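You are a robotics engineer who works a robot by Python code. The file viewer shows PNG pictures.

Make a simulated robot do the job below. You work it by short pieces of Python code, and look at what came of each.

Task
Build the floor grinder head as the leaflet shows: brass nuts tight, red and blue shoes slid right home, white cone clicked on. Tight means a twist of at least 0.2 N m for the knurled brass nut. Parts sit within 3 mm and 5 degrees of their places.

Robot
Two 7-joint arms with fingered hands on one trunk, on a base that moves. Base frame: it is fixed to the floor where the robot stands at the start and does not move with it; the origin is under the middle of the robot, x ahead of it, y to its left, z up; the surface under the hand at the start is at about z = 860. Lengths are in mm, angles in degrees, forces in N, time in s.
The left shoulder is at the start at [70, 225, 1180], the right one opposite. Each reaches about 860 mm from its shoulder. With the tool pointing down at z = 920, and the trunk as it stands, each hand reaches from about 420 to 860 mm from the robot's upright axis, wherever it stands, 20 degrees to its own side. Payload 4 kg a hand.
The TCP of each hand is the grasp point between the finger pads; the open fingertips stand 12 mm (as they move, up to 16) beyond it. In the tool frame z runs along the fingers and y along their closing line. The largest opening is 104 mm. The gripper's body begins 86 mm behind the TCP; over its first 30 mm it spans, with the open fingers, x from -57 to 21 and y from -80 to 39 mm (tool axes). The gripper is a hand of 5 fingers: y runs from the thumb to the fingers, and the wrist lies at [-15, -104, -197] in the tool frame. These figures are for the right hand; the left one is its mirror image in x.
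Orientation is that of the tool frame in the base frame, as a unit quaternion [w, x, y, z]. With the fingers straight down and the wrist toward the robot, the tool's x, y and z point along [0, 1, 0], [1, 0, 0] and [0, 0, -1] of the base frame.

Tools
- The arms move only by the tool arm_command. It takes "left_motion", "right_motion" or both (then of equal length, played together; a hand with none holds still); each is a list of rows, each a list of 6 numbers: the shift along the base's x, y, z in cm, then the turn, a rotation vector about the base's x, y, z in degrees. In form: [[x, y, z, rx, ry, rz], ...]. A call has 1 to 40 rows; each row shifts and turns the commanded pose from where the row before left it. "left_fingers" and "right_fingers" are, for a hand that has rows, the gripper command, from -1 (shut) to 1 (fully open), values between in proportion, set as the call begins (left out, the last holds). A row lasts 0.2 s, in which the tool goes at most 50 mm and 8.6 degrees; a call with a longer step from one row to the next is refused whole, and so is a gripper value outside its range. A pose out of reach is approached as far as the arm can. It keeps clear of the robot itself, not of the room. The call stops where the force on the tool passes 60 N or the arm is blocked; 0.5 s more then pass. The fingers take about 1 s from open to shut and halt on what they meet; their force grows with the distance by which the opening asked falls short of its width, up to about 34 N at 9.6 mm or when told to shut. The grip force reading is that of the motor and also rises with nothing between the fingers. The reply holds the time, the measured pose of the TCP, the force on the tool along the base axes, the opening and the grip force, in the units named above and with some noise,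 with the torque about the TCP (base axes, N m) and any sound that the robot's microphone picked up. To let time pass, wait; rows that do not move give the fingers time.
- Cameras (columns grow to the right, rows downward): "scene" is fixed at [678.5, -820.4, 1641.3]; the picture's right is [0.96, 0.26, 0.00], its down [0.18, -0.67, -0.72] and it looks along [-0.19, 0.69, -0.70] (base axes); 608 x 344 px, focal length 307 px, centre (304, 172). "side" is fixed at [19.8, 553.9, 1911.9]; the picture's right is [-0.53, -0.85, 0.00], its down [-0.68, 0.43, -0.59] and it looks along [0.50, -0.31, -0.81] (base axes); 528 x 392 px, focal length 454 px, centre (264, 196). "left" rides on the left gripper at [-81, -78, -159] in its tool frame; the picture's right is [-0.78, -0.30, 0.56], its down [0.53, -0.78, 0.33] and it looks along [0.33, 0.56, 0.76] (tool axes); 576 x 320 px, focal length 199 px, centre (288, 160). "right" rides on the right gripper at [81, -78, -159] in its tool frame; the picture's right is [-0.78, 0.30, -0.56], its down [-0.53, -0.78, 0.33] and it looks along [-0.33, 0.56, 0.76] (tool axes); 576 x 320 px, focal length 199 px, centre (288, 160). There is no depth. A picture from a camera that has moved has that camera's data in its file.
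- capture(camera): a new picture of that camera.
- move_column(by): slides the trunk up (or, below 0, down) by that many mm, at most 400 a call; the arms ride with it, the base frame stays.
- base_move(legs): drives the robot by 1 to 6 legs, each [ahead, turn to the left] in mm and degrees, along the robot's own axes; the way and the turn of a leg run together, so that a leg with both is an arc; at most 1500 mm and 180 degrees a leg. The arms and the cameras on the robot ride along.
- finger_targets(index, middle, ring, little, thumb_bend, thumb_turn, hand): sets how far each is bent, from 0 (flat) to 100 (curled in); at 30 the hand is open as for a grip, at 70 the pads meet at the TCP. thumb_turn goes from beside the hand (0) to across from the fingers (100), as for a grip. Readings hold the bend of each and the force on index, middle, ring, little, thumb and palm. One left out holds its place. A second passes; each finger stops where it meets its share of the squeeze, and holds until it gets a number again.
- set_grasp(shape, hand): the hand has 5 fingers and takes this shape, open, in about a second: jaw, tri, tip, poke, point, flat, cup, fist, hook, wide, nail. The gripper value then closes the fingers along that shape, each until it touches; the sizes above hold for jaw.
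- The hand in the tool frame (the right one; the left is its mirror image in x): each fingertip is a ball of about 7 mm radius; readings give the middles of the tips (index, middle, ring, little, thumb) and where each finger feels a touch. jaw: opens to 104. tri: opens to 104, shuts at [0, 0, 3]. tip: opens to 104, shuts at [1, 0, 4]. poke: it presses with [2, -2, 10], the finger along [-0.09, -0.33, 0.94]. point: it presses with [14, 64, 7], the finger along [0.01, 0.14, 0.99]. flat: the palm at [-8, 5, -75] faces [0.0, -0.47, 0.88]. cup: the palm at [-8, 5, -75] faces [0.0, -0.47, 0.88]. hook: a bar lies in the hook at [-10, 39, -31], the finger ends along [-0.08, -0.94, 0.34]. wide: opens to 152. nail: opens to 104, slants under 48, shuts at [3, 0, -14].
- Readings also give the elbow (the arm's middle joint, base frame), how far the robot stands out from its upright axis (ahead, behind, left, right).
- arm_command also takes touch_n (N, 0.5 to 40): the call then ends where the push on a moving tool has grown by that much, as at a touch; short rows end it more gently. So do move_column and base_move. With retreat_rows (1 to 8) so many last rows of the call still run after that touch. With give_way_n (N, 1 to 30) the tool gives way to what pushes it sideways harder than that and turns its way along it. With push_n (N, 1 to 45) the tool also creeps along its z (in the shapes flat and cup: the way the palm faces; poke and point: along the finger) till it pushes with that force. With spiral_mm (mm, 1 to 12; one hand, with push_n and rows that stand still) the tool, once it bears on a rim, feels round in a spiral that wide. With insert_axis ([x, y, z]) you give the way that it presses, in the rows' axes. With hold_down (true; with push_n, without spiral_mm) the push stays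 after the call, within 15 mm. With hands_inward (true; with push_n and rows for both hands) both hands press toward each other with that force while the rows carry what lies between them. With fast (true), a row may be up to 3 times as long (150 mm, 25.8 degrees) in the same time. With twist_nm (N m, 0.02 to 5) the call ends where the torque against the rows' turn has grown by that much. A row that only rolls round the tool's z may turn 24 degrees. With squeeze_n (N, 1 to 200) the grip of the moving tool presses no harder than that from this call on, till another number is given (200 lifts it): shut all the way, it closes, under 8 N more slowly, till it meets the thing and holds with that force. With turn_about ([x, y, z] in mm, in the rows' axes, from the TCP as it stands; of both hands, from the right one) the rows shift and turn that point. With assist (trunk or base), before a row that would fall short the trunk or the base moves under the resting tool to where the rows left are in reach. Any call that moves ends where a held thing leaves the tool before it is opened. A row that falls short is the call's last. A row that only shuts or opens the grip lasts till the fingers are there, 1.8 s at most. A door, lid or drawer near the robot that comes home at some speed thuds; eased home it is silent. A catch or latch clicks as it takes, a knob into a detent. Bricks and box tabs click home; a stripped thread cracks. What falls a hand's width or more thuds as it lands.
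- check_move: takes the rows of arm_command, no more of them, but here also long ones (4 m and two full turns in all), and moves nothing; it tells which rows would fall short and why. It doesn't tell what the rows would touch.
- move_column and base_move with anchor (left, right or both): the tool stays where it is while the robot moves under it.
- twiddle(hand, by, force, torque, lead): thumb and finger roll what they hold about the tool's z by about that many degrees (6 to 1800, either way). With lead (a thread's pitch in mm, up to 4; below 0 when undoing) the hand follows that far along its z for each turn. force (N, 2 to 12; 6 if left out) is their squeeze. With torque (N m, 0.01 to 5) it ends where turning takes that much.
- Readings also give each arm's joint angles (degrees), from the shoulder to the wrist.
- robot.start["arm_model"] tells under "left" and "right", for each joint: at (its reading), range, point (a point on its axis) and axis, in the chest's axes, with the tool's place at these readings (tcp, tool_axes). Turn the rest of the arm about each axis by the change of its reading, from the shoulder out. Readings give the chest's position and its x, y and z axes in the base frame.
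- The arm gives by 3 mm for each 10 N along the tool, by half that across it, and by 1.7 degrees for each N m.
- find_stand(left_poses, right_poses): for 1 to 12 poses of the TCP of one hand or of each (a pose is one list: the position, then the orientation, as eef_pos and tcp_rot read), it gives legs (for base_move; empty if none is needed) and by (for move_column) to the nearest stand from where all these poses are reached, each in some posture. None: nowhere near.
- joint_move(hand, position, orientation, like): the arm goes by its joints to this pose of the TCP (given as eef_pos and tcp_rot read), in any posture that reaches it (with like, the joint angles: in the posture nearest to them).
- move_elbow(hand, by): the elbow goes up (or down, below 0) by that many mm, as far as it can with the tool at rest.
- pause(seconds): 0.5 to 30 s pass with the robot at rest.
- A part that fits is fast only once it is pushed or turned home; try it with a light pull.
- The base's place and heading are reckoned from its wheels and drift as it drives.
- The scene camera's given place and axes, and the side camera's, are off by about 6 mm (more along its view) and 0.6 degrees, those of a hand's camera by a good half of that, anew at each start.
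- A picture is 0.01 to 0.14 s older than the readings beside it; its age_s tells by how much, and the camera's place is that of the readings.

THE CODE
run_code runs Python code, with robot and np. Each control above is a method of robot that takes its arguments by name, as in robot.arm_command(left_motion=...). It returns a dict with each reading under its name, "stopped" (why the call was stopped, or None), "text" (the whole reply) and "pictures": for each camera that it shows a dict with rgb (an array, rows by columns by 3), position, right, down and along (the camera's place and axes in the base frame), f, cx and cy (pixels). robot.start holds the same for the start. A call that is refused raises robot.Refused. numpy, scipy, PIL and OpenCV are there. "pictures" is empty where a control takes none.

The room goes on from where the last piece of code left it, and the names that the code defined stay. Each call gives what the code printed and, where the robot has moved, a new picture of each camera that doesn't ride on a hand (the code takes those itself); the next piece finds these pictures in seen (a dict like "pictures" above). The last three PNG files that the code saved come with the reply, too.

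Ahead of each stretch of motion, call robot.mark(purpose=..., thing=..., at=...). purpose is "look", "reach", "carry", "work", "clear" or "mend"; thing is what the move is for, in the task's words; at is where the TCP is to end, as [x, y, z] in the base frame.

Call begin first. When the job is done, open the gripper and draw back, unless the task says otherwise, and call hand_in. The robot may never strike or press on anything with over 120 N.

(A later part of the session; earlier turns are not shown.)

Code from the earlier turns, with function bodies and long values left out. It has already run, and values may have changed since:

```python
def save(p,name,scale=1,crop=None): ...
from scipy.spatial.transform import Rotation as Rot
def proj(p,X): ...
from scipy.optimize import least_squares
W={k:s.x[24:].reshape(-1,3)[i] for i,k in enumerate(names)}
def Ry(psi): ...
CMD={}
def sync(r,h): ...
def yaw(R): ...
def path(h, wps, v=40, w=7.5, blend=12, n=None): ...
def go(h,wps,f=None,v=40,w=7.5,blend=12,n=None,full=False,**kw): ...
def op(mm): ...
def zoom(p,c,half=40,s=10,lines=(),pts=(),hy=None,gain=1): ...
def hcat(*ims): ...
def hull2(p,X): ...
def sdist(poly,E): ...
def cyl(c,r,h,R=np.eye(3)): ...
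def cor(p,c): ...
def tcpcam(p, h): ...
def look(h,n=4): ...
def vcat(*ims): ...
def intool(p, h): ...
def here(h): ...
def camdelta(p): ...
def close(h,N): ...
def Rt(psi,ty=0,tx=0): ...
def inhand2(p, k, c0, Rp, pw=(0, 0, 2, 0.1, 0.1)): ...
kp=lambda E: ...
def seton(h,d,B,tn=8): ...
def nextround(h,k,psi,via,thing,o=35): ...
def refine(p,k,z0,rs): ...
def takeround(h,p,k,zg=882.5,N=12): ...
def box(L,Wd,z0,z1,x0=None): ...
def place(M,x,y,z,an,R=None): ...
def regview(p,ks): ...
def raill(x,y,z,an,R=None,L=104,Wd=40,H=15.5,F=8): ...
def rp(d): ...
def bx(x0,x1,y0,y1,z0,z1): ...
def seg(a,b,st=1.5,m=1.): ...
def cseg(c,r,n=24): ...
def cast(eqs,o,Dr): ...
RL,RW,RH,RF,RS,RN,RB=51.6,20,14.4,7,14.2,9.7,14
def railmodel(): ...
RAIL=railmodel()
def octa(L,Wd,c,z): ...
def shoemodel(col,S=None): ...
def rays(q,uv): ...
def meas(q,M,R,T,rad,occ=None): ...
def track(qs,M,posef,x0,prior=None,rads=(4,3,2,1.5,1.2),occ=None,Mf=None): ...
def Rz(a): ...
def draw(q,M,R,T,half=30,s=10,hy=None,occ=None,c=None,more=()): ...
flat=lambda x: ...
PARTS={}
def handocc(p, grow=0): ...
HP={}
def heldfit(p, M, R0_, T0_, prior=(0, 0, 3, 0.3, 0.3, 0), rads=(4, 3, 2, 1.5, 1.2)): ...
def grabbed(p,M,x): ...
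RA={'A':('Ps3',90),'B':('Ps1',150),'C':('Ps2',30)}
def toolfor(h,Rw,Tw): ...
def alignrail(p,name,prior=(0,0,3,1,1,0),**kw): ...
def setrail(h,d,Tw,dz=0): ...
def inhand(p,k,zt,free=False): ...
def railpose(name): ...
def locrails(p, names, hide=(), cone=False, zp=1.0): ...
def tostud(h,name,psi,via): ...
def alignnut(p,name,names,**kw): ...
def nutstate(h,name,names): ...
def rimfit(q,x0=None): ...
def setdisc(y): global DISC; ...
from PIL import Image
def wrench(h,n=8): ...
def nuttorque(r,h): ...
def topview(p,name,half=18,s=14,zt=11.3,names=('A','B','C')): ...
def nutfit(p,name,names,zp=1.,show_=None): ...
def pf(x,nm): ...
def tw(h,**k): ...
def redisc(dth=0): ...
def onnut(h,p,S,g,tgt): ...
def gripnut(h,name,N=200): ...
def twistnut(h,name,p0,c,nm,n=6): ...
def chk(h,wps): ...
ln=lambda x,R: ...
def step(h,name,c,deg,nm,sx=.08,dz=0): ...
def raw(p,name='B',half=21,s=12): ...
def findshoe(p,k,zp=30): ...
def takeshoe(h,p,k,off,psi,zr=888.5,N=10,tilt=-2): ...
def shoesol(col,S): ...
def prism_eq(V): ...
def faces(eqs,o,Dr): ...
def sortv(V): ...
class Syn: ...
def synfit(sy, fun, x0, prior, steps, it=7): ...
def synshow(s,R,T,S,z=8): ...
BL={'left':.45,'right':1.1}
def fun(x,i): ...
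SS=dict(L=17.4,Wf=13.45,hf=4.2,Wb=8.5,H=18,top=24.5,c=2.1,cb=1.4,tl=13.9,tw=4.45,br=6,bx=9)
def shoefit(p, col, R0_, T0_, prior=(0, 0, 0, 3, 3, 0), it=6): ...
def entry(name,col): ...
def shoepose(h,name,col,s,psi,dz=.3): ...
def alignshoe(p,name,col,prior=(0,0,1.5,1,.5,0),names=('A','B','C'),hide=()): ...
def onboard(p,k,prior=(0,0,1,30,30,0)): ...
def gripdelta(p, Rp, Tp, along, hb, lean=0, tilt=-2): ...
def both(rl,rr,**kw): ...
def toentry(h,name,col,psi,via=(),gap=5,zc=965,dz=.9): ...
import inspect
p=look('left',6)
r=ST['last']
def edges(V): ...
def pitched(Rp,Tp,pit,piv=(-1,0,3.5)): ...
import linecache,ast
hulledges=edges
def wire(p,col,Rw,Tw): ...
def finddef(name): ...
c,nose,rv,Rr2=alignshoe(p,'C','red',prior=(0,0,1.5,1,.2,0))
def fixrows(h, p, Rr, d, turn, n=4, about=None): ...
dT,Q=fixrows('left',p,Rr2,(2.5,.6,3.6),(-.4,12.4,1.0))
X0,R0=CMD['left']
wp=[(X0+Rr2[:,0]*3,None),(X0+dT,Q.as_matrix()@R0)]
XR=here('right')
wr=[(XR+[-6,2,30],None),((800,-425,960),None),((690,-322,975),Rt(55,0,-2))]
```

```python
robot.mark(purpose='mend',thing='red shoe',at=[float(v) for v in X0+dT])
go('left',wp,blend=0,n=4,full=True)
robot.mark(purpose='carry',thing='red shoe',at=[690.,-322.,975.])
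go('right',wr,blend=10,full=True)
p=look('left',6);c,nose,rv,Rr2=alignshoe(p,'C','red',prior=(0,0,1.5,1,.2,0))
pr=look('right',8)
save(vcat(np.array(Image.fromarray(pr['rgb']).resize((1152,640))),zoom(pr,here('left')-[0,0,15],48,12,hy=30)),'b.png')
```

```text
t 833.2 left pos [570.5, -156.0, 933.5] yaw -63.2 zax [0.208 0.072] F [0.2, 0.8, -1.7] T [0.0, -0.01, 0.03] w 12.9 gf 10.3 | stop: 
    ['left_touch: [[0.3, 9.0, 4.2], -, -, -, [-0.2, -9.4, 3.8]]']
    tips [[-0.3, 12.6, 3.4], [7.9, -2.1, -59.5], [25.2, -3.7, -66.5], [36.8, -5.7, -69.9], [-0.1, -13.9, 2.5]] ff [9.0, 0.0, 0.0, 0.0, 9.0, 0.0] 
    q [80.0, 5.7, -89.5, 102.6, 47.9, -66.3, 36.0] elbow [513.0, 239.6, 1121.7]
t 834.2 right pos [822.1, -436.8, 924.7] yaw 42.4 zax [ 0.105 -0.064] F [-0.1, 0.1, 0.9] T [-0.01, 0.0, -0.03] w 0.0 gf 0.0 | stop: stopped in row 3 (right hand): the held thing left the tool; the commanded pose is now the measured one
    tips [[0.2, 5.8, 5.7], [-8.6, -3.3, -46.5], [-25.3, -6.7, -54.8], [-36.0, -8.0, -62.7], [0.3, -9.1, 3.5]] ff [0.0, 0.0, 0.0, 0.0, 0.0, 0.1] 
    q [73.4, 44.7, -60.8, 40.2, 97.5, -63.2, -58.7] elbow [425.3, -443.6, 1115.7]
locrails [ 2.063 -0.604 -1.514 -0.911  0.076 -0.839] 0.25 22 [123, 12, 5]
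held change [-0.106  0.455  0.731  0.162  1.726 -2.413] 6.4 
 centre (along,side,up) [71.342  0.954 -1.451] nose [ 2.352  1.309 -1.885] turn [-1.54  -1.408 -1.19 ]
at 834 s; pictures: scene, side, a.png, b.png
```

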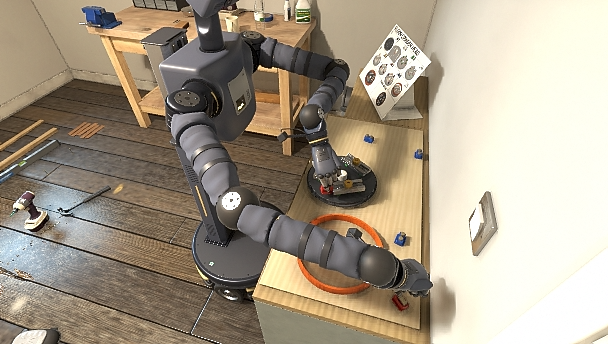

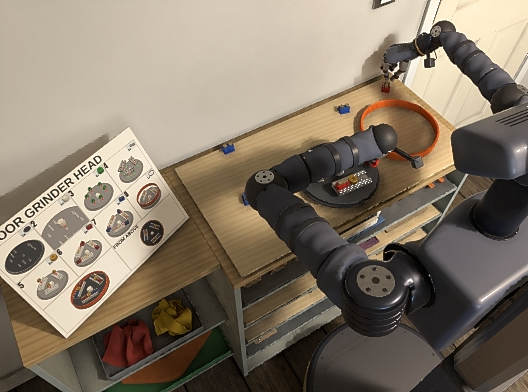

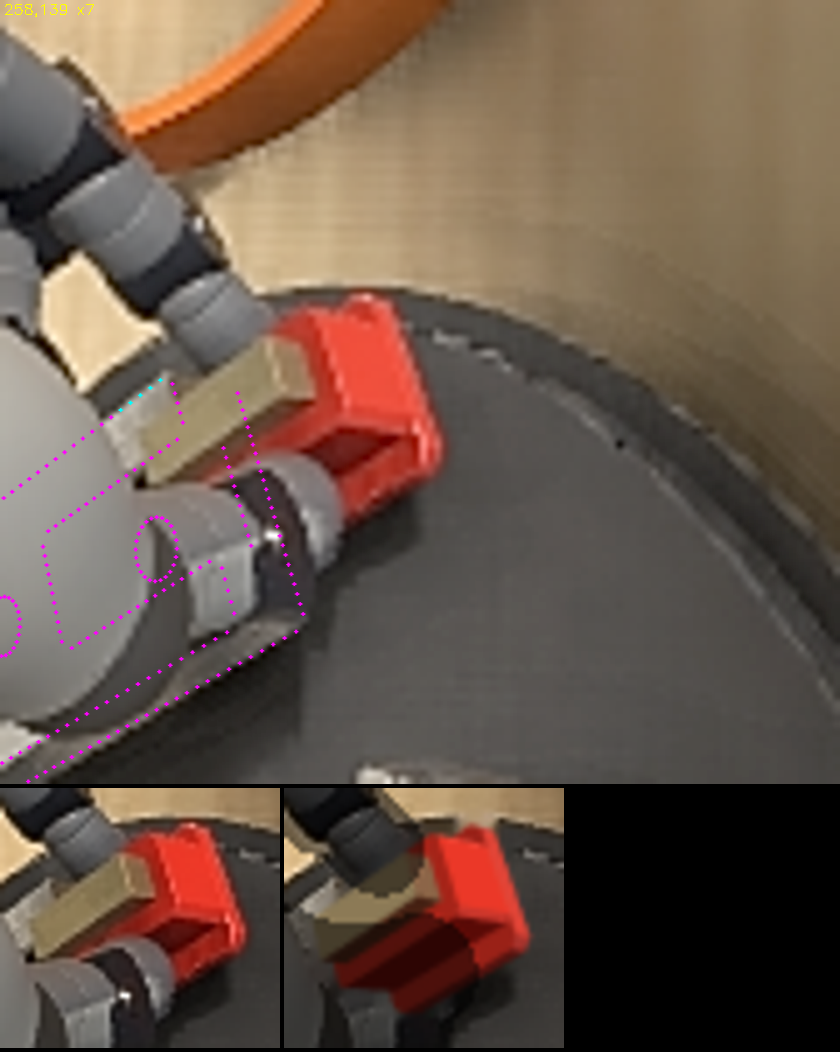

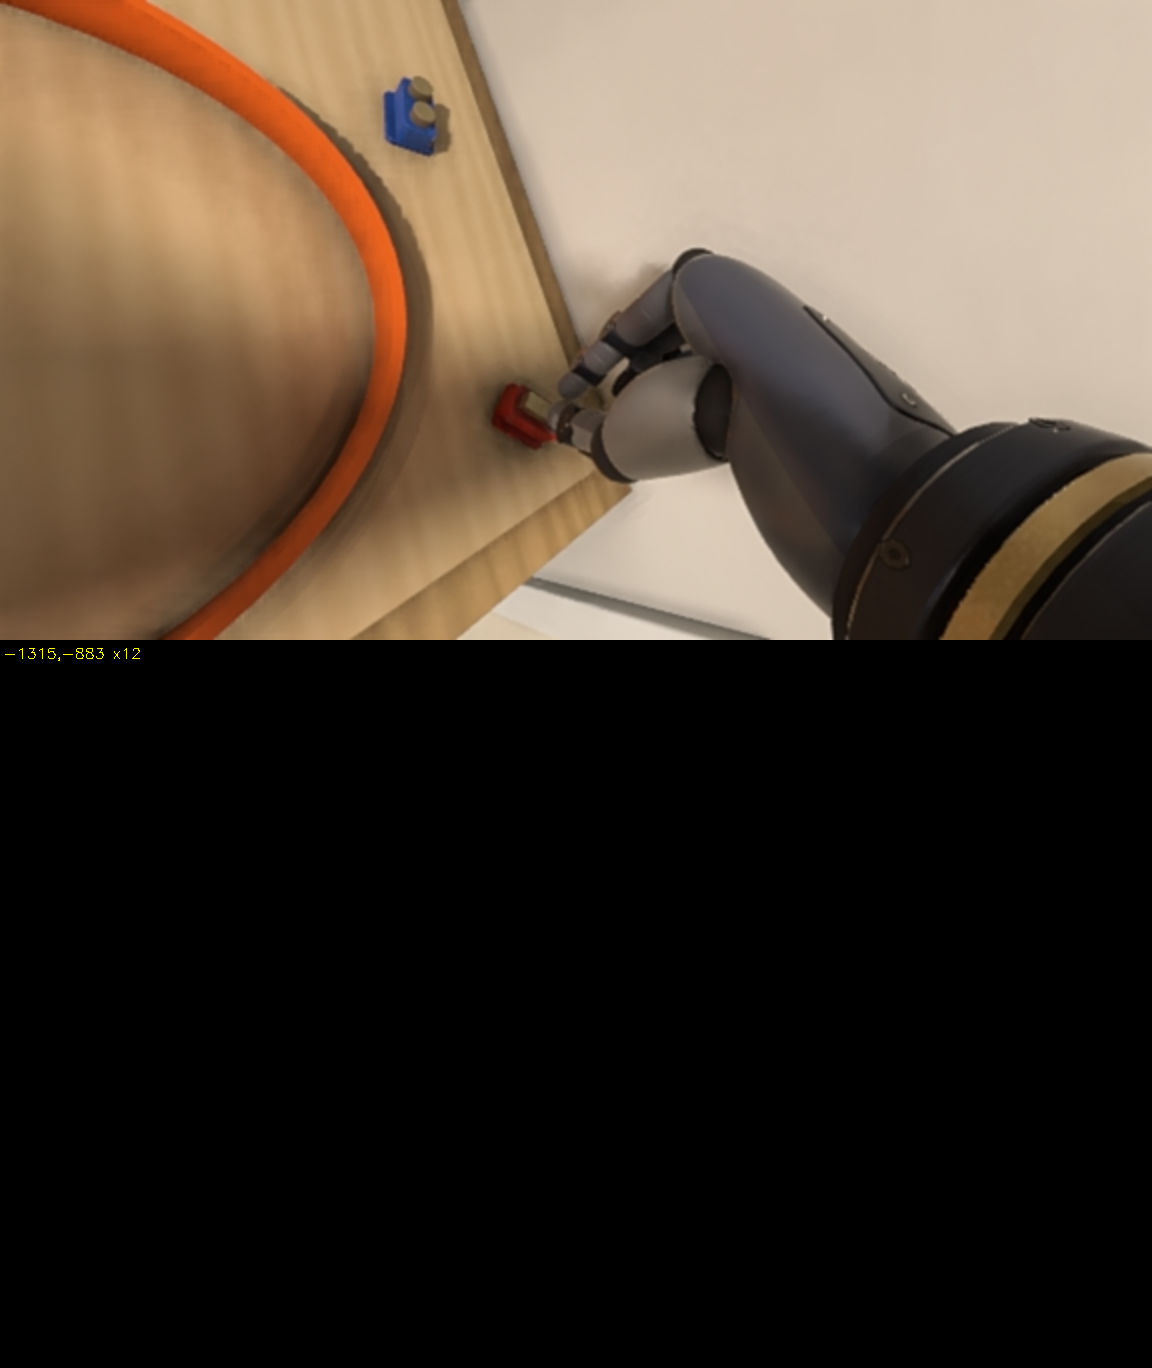

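```python
print({k:v for k,v in r.items() if 'right' in k})
old=PARTS['red3'].copy();print(old,HP['right'])
Rp,Tp,s=onboard(pr,'red3');print(camdelta(pr),camdelta(p))
save(hcat(synshow(s,Rp,Tp,SS,7),zoom(pr,np.r_[PARTS['red3'][:2],882],30,12)),'a.png')
```

```text
{'right_eef_pos': [829.5, -442.1, 892.8], 'right_tcp_rot': [0.063, 0.405, 0.912, -0.007], 'right_force': [0.1, 0.2, 0.9], 'right_mean force': [-0.14, -0.04, -0.08], 'right_torque': [-0.01, 0.04, -0.01], 'right_gripper_width': 13.2, 'right_finger_force': 10.2, 'right_shape': 'tip', 'right_bend': [66.0, 100.0, 100.0, 100.0, 63.0, 100.0], 'right_finger forces': [8.4, 0.0, 0.0, 0.0, 7.9, 0.1], 'right_fingertips': [[0.5, 11.5, 4.1], [-9.2, -2.1, -58.7], [-24.7, -3.9, -65.4], [-36.3, -3.8, -70.9], [0.1, -15.7, 2.9]], 'right_touch': [[1.2, 7.7, 4.6], None, None, None, [1.3, -10.7, 4.5]], 'right_joint angles': [73.3, 39.0, -61.2, 27.8, 100.5, -61.8, -67.6], 'right_elbow': [446.5, -417.4, 1111.0]}
[ 826.581 -440.566  132.499] (array([[ 0.993, -0.007, -0.117],
       [-0.003, -0.999,  0.036],
       [-0.117, -0.036, -0.993]]), array([ 5.073, -3.791, 20.487]))
red3 in tool [-1.552 -0.165 57.923] world [ 829.765 -440.12   132.087] 868.2863379113302 [ 0.197  0.007 -1.707  0.007 -0.008 -1.418] 4.1 [0.411 0.327 0.753]
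[-0.625 -1.674 -1.776] [ 1.121 -0.996 -0.221]
at 834 s; pictures: a.png
```

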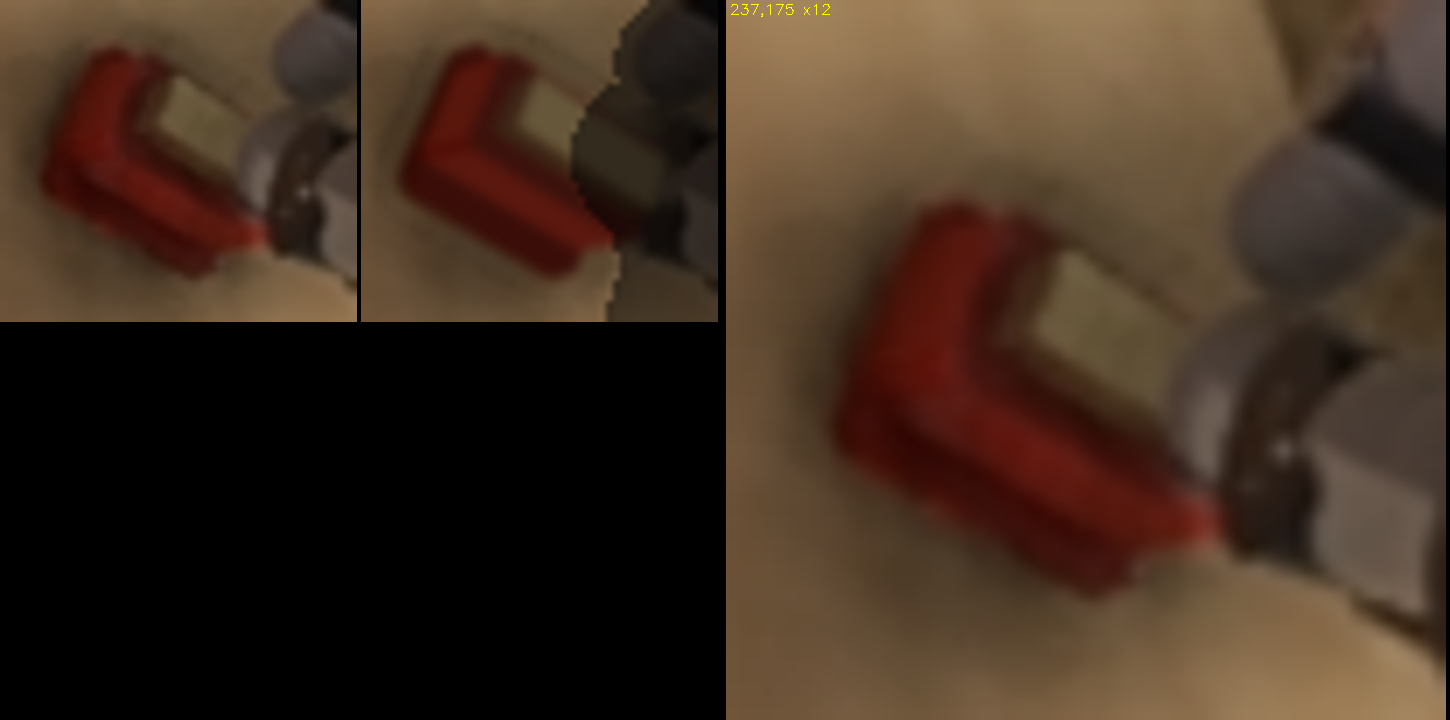

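```python
d,Rg=gripdelta(pr,Rp,Tp,1.5,16.0,lean=-7);X=here('right');print(d,X+d,yaw(Rg))
robot.mark(purpose='mend',thing='red shoe',at=[float(v) for v in X+d])
go('right',[(X+d*[.7,.7,.15],Rg)],f=op(33),n=3)
go('right',[(X+d+[0,0,2.5],Rg)],n=4,touch_n=6,full=True)
pr=look('right',6);Rp,Tp,s=onboard(pr,'red3');d,Rg=gripdelta(pr,Rp,Tp,1.5,16.0,lean=-7);print(d,camdelta(pr))
save(hcat(synshow(s,Rp,Tp,SS,7),zoom(pr,np.r_[PARTS['red3'][:2],882],36,10)),'a.png')
```

```text
[  7.549  -6.344 -37.756] [ 829.649 -443.144  886.944] -21.438170689235985
t 836.7 right pos [824.3, -439.2, 921.3] yaw -21.4 zax [ 0.021 -0.14 ] F [-0.9, -1.0, -0.1] T [-0.03, -0.03, 0.01] w 29.5 gf 0.0 | stop: 
t 838.6 right pos [826.3, -442.9, 890.7] yaw -21.4 zax [ 0.018 -0.14 ] F [-0.3, 0.3, 0.0] T [0.02, -0.03, 0.02] w 35.7 gf 1.0 | stop: 
    ['right_touch: [[0.7, 18.9, 4.3], -, -, -, [2.9, -19.2, 2.7]]']
    tips [[0.0, 23.6, 3.4], [-8.2, -3.7, -47.3], [-25.3, -6.7, -54.8], [-36.0, -8.0, -62.7], [0.1, -25.8, 3.2]] ff [1.0, 0.0, 0.1, 0.1, 1.0, 0.0] 
    q [71.9, 46.6, -75.6, 62.5, 45.1, -58.0, 45.2] elbow [418.9, -451.8, 1110.1]
red3 in tool [ 4.005 -1.749 22.909] world [ 828.338 -442.329  131.427] 867.8769404395954 [-0.2    0.413 -2.121 -0.029 -0.018  0.895] 4.3 [0.322 0.144 0.365]
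[ 0.759 -0.258 -3.75 ] [-1.772  0.526 -0.946]
at 839 s; pictures: scene, side, a.png
```

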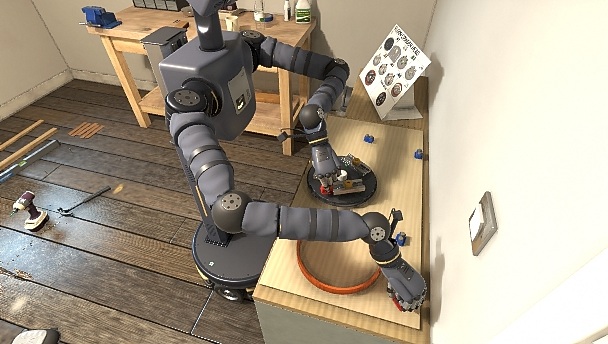

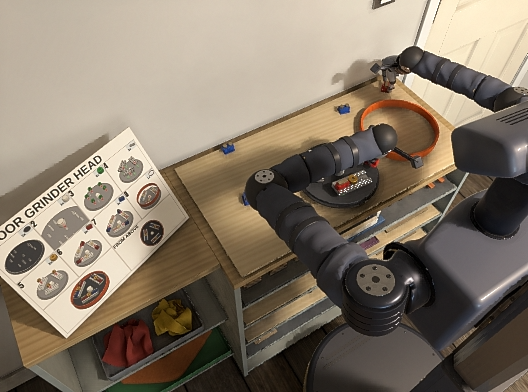

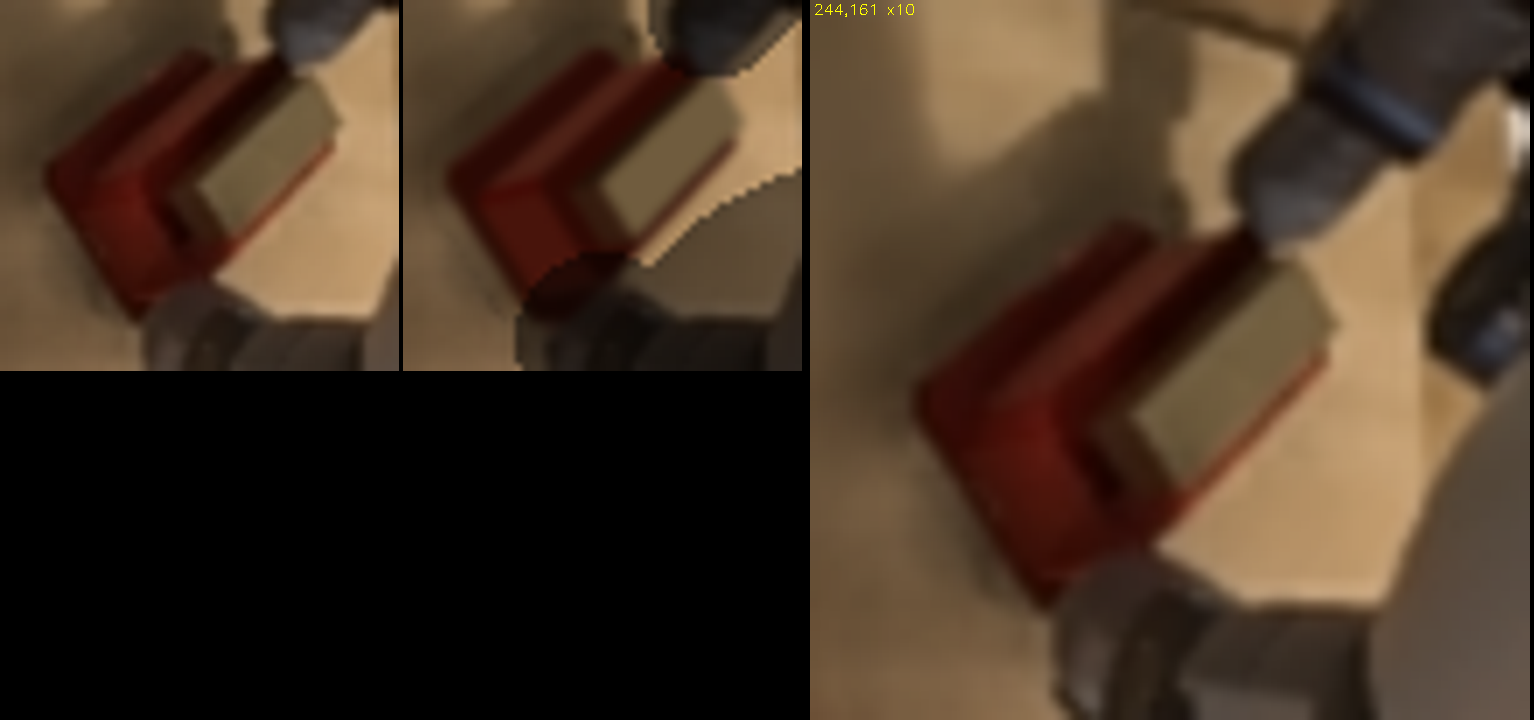

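```python
import types,re,builtins
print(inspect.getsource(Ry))
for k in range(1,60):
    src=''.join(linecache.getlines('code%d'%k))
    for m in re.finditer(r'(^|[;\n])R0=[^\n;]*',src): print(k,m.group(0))
def names(co):
    import dis
    s_={i.argval for i in dis.get_instructions(co) if i.opname=='LOAD_GLOBAL'}
    for k in co.co_consts:
        if isinstance(k,types.CodeType): s_|=names(k)
    return s_
G={}
for k_,f_ in list(globals().items()):
    fs=[f_] if isinstance(f_,types.FunctionType) else [v for v in vars(f_).values() if isinstance(v,types.FunctionType)] if isinstance(f_,type) else []
    for g_ in fs:
        if g_.__code__.co_filename.startswith('code'):
            for n_ in names(g_.__code__):
                v_=globals().get(n_)
                if v_ is not None and not callable(v_) and not isinstance(v_,types.ModuleType): G.setdefault(n_,[]).append(k_)
print({k:v[:4] for k,v in G.items()})
```

```text
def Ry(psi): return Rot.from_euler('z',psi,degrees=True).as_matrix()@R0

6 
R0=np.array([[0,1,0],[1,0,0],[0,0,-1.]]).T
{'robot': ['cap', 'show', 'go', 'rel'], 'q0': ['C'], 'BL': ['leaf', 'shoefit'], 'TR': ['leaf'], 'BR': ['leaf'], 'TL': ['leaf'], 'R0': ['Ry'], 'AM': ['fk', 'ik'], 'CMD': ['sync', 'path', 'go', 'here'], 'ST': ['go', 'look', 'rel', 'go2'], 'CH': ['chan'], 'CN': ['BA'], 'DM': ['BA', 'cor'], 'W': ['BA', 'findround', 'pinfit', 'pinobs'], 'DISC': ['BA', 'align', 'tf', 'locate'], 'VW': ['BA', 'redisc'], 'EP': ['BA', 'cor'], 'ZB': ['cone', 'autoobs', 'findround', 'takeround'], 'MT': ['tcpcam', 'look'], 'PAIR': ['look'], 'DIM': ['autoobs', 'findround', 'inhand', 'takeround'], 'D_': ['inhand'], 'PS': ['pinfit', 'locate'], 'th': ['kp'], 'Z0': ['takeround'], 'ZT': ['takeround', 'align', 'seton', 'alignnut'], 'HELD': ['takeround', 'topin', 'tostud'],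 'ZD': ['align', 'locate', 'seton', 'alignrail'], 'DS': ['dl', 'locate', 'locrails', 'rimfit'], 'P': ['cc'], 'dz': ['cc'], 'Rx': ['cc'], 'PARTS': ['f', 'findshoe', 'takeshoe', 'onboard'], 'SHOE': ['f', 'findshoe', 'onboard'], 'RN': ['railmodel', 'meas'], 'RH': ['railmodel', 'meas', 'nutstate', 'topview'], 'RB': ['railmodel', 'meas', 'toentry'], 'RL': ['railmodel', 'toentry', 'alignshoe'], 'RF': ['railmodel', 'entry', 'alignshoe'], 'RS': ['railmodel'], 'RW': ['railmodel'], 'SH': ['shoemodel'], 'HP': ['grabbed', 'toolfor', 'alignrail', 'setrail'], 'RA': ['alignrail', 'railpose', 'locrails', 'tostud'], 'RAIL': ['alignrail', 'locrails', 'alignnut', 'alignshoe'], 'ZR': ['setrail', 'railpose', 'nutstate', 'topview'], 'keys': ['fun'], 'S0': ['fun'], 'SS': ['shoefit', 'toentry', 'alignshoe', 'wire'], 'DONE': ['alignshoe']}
at 839 s; pictures: none, as the robot has not moved
```

```python
R0=np.array([[0,1,0],[1,0,0],[0,0,-1.]]).T
d,Rg=gripdelta(pr,Rp,Tp,1.5,16.0,lean=-7);X=CMD['right'][0];print(d,X,here('right'),yaw(Rg),Rg[:,2])
assert abs(yaw(Rg)-42)<3
go('right',[(X+d+[0,0,2],Rg)],f=op(38),full=True)
pr=look('right',6);Rp,Tp,s=onboard(pr,'red3');d,Rg=gripdelta(pr,Rp,Tp,1.5,16.0,lean=-7);print(d,camdelta(pr))
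save(hcat(synshow(s,Rp,Tp,SS,7),zoom(pr,np.r_[PARTS['red3'][:2],882],36,10)),'a.png')
```

```text
[ 1.782  1.007 -3.782] [ 829.649 -443.144  889.444] [ 829.649 -443.144  889.444] 41.548888896613526 [ 0.107 -0.068 -0.992]
t 841.5 right pos [829.5, -442.2, 887.7] yaw 41.6 zax [ 0.114 -0.067] F [-0.1, 0.0, -0.3] T [0.02, 0.0, 0.01] w 39.6 gf 0.0 | stop: 
    tips [[0.1, 25.3, 4.2], [-8.2, -3.7, -47.3], [-25.3, -6.7, -54.8], [-36.0, -8.0, -62.7], [-0.6, -27.5, 2.8]] ff [0.1, 0.0, 0.1, 0.0, 0.0, 0.0] 
    q [71.5, 40.0, -59.1, 30.5, 98.5, -60.6, -65.8] elbow [439.2, -422.8, 1104.3]
red3 in tool [ 4.377 -1.498 19.637] world [ 827.557 -439.923  130.923] 868.4683810554153 [-0.104  0.189 -1.528  0.002 -0.007 -0.996] 4.2 [0.455 0.448 0.796]
[-0.243  0.855 -0.563] [ 0.184 -1.319 -1.69 ]
at 842 s; pictures: scene, side, a.png
```

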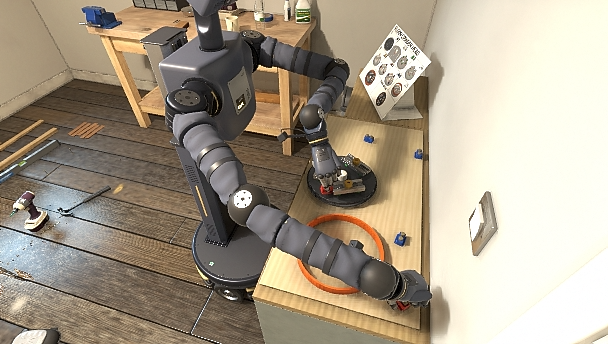

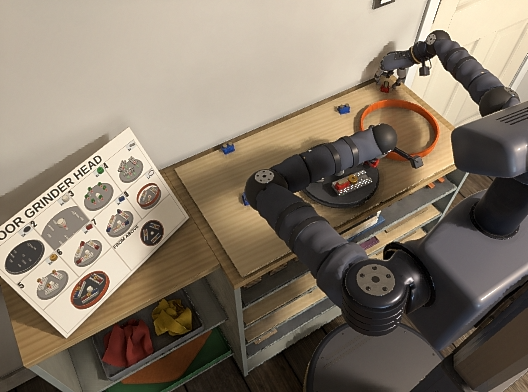

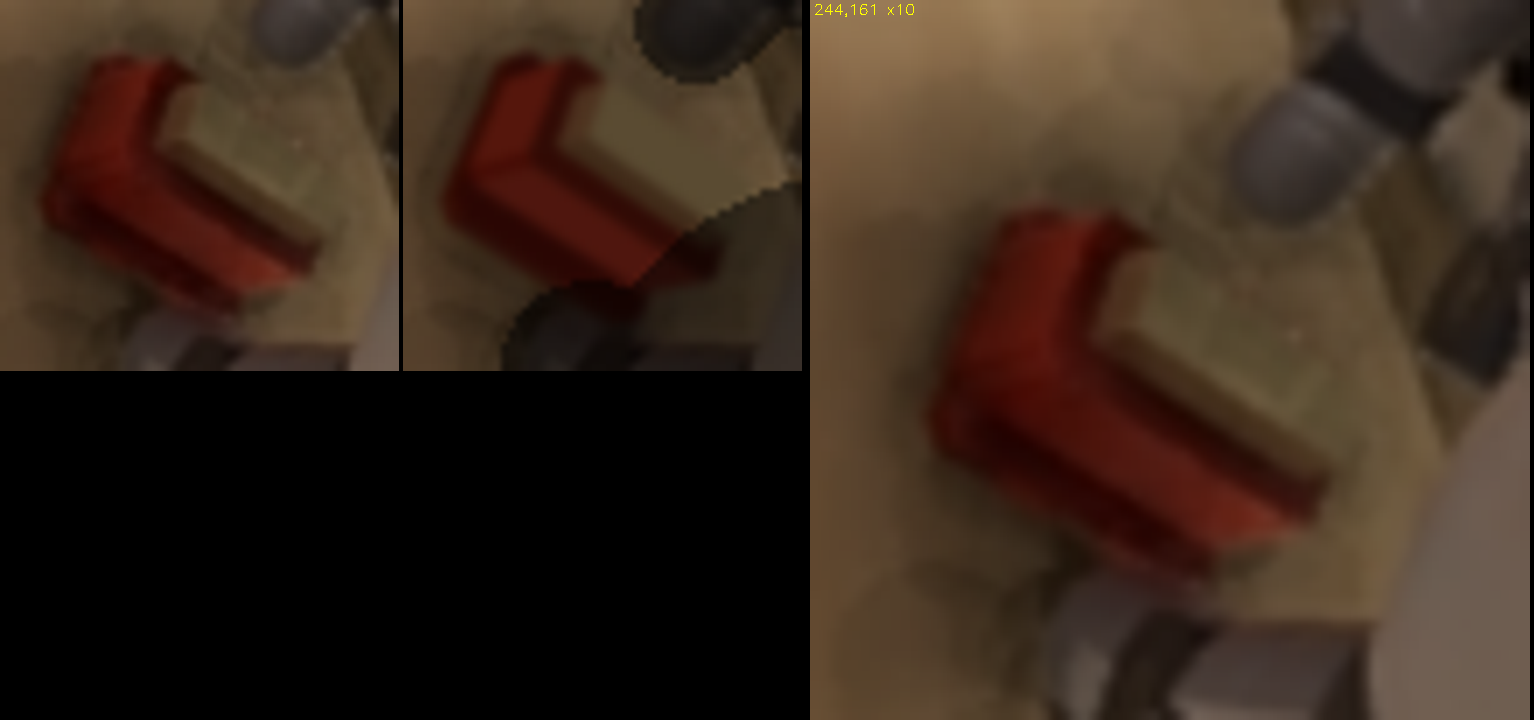

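```python
r=close('right',10)
pr=look('right',6);Rp,Tp,s=onboard(pr,'red3');HP['right']=(Rp,Tp)
save(synshow(s,Rp,Tp,SS,7),'a.png')
tz=[r['right_touch'][i][2]-r['right_fingertips'][i][2] for i in (0,4)];print(tz)
if max(tz)<1.3:
    XR=here('right');robot.mark(purpose='carry',thing='red shoe',at=[690.,-322.,975.])
    go('right',[(XR+[-6,2,30],None),((800,-425,960),None),((690,-322,975),Rt(55,0,-2))],blend=10,full=True)
    p=look('left',6);c,nose,rv,Rr2=alignshoe(p,'C','red',prior=(0,0,1.5,1,.2,0))
    pr=look('right',8)
    save(vcat(np.array(Image.fromarray(pr['rgb']).resize((1152,640))),zoom(pr,here('left')-[0,0,15],48,12,hy=30)),'b.png')
```

```text
t 843.4 right pos [829.4, -442.3, 887.6] yaw 41.5 zax [ 0.115 -0.065] F [-0.9, -0.9, 0.0] T [-0.01, 0.04, -0.02] w 14.1 gf 10.3 | stop: 
    ['right_mean force: [0.22, 0.3, -0.08]', 'right_touch: [[-0.7, 8.1, 4.1], -, -, -, [-0.3, -10.1, 2.5]]']
    tips [[0.7, 12.8, 3.8], [-7.6, -4.2, -50.4], [-24.6, -7.2, -58.9], [-36.4, -7.0, -65.2], [0.1, -14.3, 3.3]] ff [8.8, 0.1, 0.0, 0.0, 8.9, 0.0] 
    q [71.5, 40.0, -59.2, 30.5, 98.5, -60.6, -65.8] elbow [439.2, -422.8, 1104.3]
red3 in tool [ 5.37  -2.867 17.801] world [ 825.59  -439.987  130.816] 869.9891316324517 [ 0.776  0.746 -0.009  0.002 -0.011 -0.202] 3.9 [0.61  0.611 1.1  ]
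[0.2999999999999998, -0.7999999999999998]
t 845.5 right pos [690.6, -321.9, 975.2] yaw 54.8 zax [0.015 0.022] F [0.2, -0.3, -0.3] T [0.01, -0.01, 0.0] w 14.0 gf 9.6 | stop: 
    ['right_touch: [[-0.2, 8.8, 4.2], -, -, -, [-0.5, -9.4, 2.4]]']
    tips [[0.7, 12.8, 3.8], [-7.9, -2.6, -58.4], [-25.4, -5.5, -65.4], [-37.4, -4.2, -70.3], [0.1, -14.3, 3.3]] ff [8.7, 0.0, 0.1, 0.1, 8.7, 0.0] 
    q [69.3, 63.3, -62.8, 87.0, 102.8, -66.1, -37.3] elbow [345.0, -510.9, 1132.0]
locrails [ 0.077 -0.082  0.071 -0.102  0.11  -0.098] 0.26 28 [121, 13, 5]
held change [-0.042 -0.182 -0.248  0.483  2.132 -1.09 ] 6.4 
 centre (along,side,up) [70.467  0.903 -2.37 ] nose [ 1.479  1.078 -2.945] turn [-1.102 -1.891 -0.6  ]
at 845 s; pictures: scene, side, a.png, b.png
```

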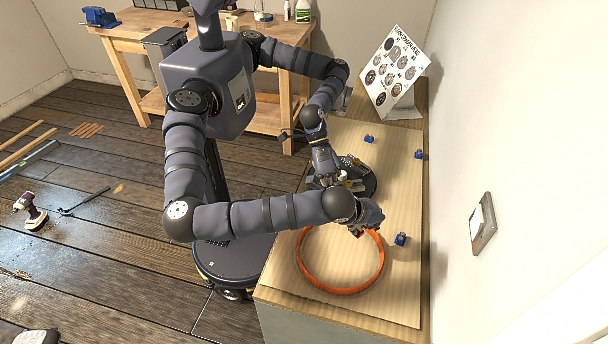

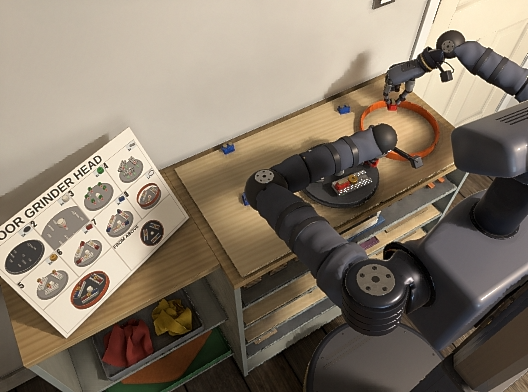

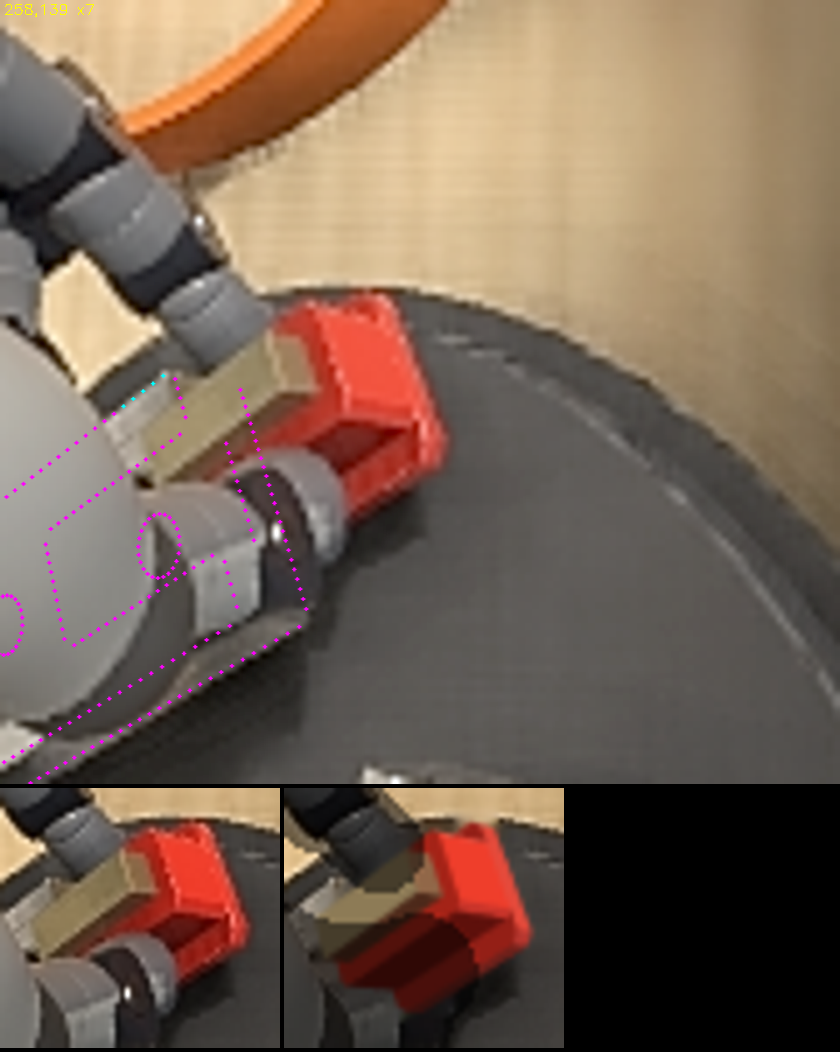

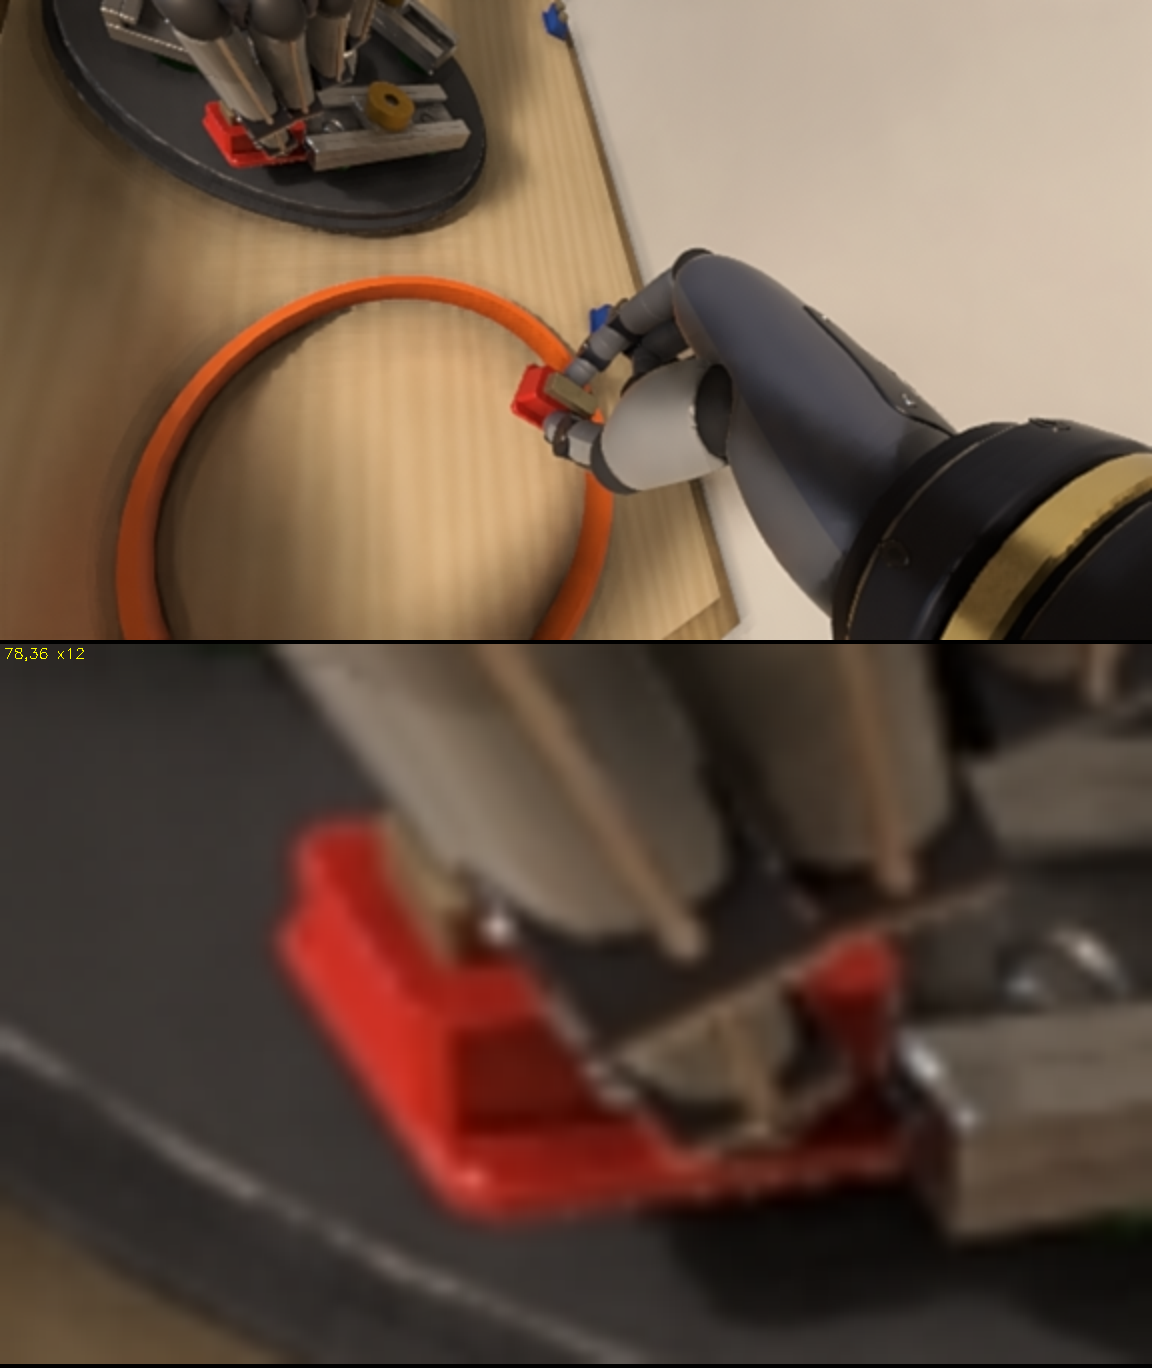

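```python
def otherview(po,ph,name,col,occpoly=None,names=('A','B','C'),show_=True):
    # the shoe held by ph's hand against its rail, as seen in the other hand's picture po
    h=ph['h'];T,R=tcpcam(ph,h);Rp,Tp=HP[h];Rw=R@Rp;Tw=T+R@Tp;tp=np.array(ph['r'][h+'_fingertips']);sg=1 if h=='left' else -1
    def caps(a,b,r_): return np.vstack([np.array(a)+r_*v for v in SPH]+[np.array(b)+r_*v for v in SPH])@R.T+T
    hand=[caps(tp[0],tp[0]+[0,7,-15],8),caps(tp[0]+[0,7,-15],[0,38,-45],10),caps([0,38,-45],[0,25,-95],13),caps(tp[4],tp[4]+[0,-10,-24],9),caps(tp[4]+[0,-10,-24],[0,-45,-55],13),caps([17*sg,35,-45],[50*sg,25,-60],14),caps([17*sg,20,-70],[45*sg,0,-100],26)]
    hid=hand+[np.vstack(shoesol(col,SS))@Rw.T+Tw]+[cyl([*W[RA[n][0]][:2],935],12.5,12) for n in 'ABC']
    y,q,RP,occ=locrails(po,list(names),hide=hid);Rr,Tr=RP[name]
    # the rail itself, freed from the disc
    x=np.zeros(6);pf=lambda x:(Rot.from_rotvec(np.radians(x[3:])).as_matrix()@Rr,Tr+x[:3])
    for rad in (1.5,1.2):
        i,u_,n_=meas(q,RAIL,*pf(x),rad,occ)
        x=least_squares(lambda z:np.r_[((proj(q,RAIL['E'][i,:3]@pf(z)[0].T+pf(z)[1])-u_)*n_).sum(1),z*[.6,.6,2,3,3,.6]],x,loss='cauchy',f_scale=.5).x
    Rr,Tr=pf(x);a=draw(q,RAIL,Rr,Tr,80,7,36,occ=occ,c=proj(q,Tr+entry(name,col)[1]*20)[0])
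    def occh(uv):
        m=np.zeros(len(uv),bool)
        for X in hand+[np.vstack(RAIL['sol'])@Rr.T+Tr]: m|=sdist(hull2(q,X),uv)<.5
        return m
    fun=lambda x,i=0:(Rw@Rot.from_rotvec(np.radians(x[3:6])).as_matrix(),Tw+y[:3]+Rw@x[:3],SS)
    s=Syn(q,col,*fun(np.zeros(6)),occh,BL[po['h']]);z,e,sd=synfit([s],fun,np.zeros(6),(.2,.2,.2,2,1,1),[.25]*3+[.6]*3,10);R2,T2,_=fun(z)
    if Rr[:,0]@entry(name,col)[1]<0: Rr=Rr@Rz(180)
    Rs=R2 if R2[:,0]@Rr[:,0]>0 else R2@Rz(180);nose=Rr.T@(T2-Rs[:,0]*SS['L']-Tr)-[RL,0,RF];ray=Rr.T@(T2-q['position']);ray/=np.linalg.norm(ray)
    print('rail free',x,'shoe',z,e,'\n nose',nose,'turn',np.degrees(Rot.from_matrix(Rr.T@Rs).as_rotvec()),'ray',ray)
    if show_: save(vcat(a,synshow(s,R2,T2,SS,7)),'b.png')
    return nose,ray
SPH=np.random.RandomState(1).randn(60,3);SPH/=np.linalg.norm(SPH,axis=1)[:,None]
def cross2(n1,r1,n2,r2,wd=.15):
    A=[];b=[]
    for n_,r_ in((n1,r1),(n2,r2)):
        Pm=np.eye(3)-(1-wd)*np.outer(r_,r_);A.append(Pm);b.append(Pm@n_)
    return np.linalg.lstsq(np.vstack(A),np.concatenate(b),rcond=None)[0]
def ownray(p,Rr):
    T,R=tcpcam(p,p['h']);v=Rr.T@(T+R@HP[p['h']][1]-p['position']);return v/np.linalg.norm(v)
Rp,Tp,x,e,sd,s=shoefit(p,'red',*HP['left'],(0,0,1.5,1,.2,0));HP['left']=(Rp,Tp);print(HP['left'])
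n2,r2=otherview(pr,p,'C','red');r1=ownray(p,Rr2);print(nose,r1,'=>',cross2(nose,r1,n2,r2))
```

```text
(array([[ 0.967,  0.05 ,  0.248],
       [ 0.039, -0.998,  0.05 ],
       [ 0.25 , -0.038, -0.967]]), array([-3.235, -0.563, 20.244]))
locrails [-1.173  1.164 -0.53  -0.519  0.085  0.963] 0.29 63 [24, 85, 148]
rail free [-2.444 -6.359  5.753 -1.357  0.007  0.48 ] shoe [-1.033 -3.457  2.873  1.654  0.669  2.657] 5.6 
 nose [-1.3   -2.148 -7.012] turn [-4.433 -1.709  0.552] ray [-0.286 -0.608 -0.741]
[ 1.479  1.078 -2.945] [-0.556  0.375 -0.741] => [ 0.585  1.182 -3.395]
at 845 s; pictures: b.png
```

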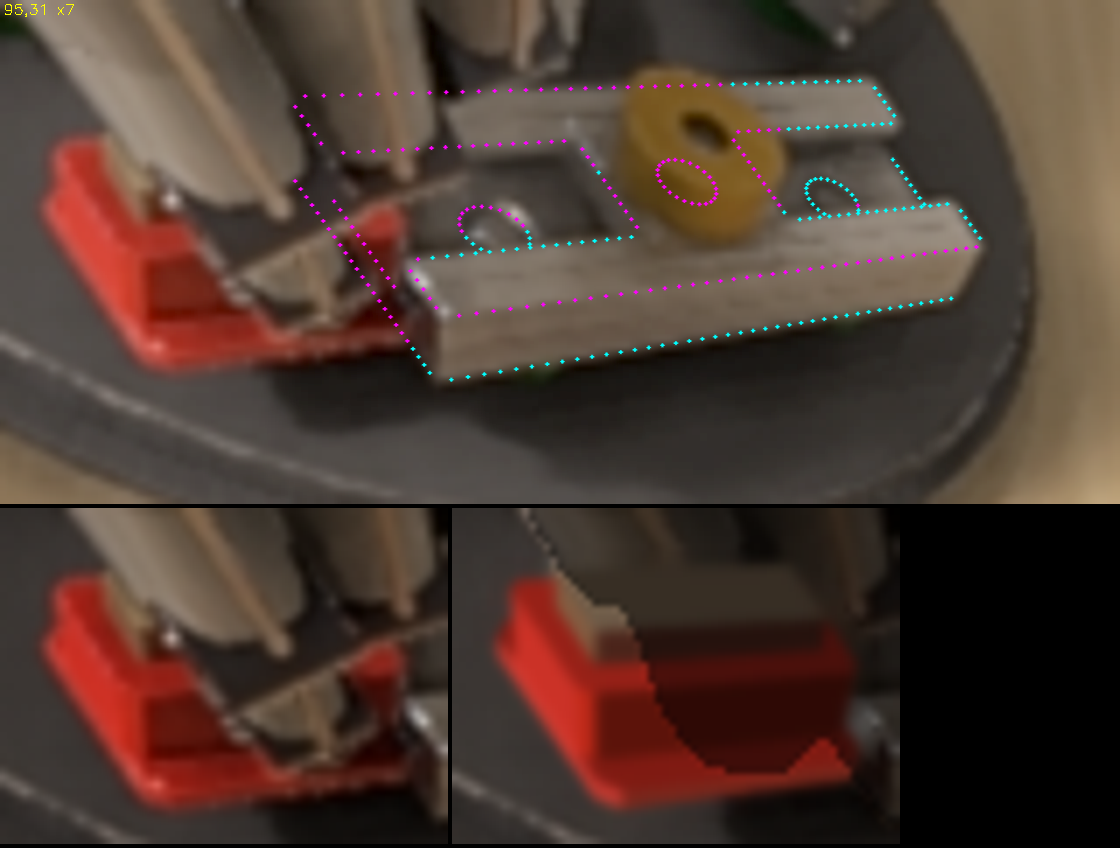

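```python
def nudge(h,p,Rr,d,turn,n=2,**kw):
    dT,Q=fixrows(h,p,Rr,d,turn);Xc,Rc=CMD[h];return go(h,[(Xc+dT,Q.as_matrix()@Rc)],n=n,**kw)
def both_views(h,name,col,prior=(.3,.3,1.5,1,.5,.3)):
    ph=look(h,6);c,n1,rv,Rr=alignshoe(ph,name,col,prior=prior);po=look('left' if h=='right' else 'right',6)
    n2,r2=otherview(po,ph,name,col);N=cross2(n1,ownray(ph,Rr),n2,r2);print('=> nose',N);return ph,Rr,N,rv
robot.mark(purpose='mend',thing='red shoe',at=[569.,-157.,938.])
nudge('left',p,Rr2,(1.2,-1.2,3.8),(1.3,1.8,0),n=3,full=True)
p,Rr2,N,rv=both_views('left','C','red')
```

```text
t 846.2 left pos [568.4, -156.4, 937.3] yaw -63.2 zax [0.238 0.062] F [-0.3, -0.4, -1.3] T [0.0, 0.0, -0.01] w 13.6 gf 10.2 | stop: 
    ['left_touch: [[0.6, 9.0, 3.2], -, -, -, [0.3, -9.1, 2.8]]']
    tips [[-0.7, 13.5, 4.3], [7.9, -2.1, -59.5], [25.2, -3.7, -66.5], [36.8, -5.7, -69.9], [-0.1, -13.9, 2.5]] ff [8.7, 0.0, 0.0, 0.0, 9.0, 0.1] 
    q [79.7, 6.0, -90.0, 104.3, 44.9, -66.7, 37.6] elbow [511.6, 244.8, 1122.3]
locrails [ 0.974 -0.092 -0.198 -0.825 -0.224 -0.737] 0.23 27 [110, 17, 6]
held change [ 0.273 -0.07  -0.063 -0.114 -0.742 -0.004] 6.4 
 centre (along,side,up) [71.006  0.985 -0.783] nose [ 2.009  0.978 -0.617] turn [-0.497  0.552  0.025]
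locrails [ 0.543  0.716 -0.407 -0.506 -0.014  0.828] 0.31 62 [24, 96, 171]
rail free [-2.066 -4.653  4.41  -0.101 -0.041  0.235] shoe [-0.952 -2.889  2.837  1.007  0.198  2.693] 5.5 
 nose [ 0.357 -1.607 -2.179] turn [-1.36  -0.306  0.924] ray [-0.275 -0.598 -0.753]
=> nose [ 1.743  0.573 -0.04 ]
at 846 s; pictures: scene, side, a.png, b.png
```

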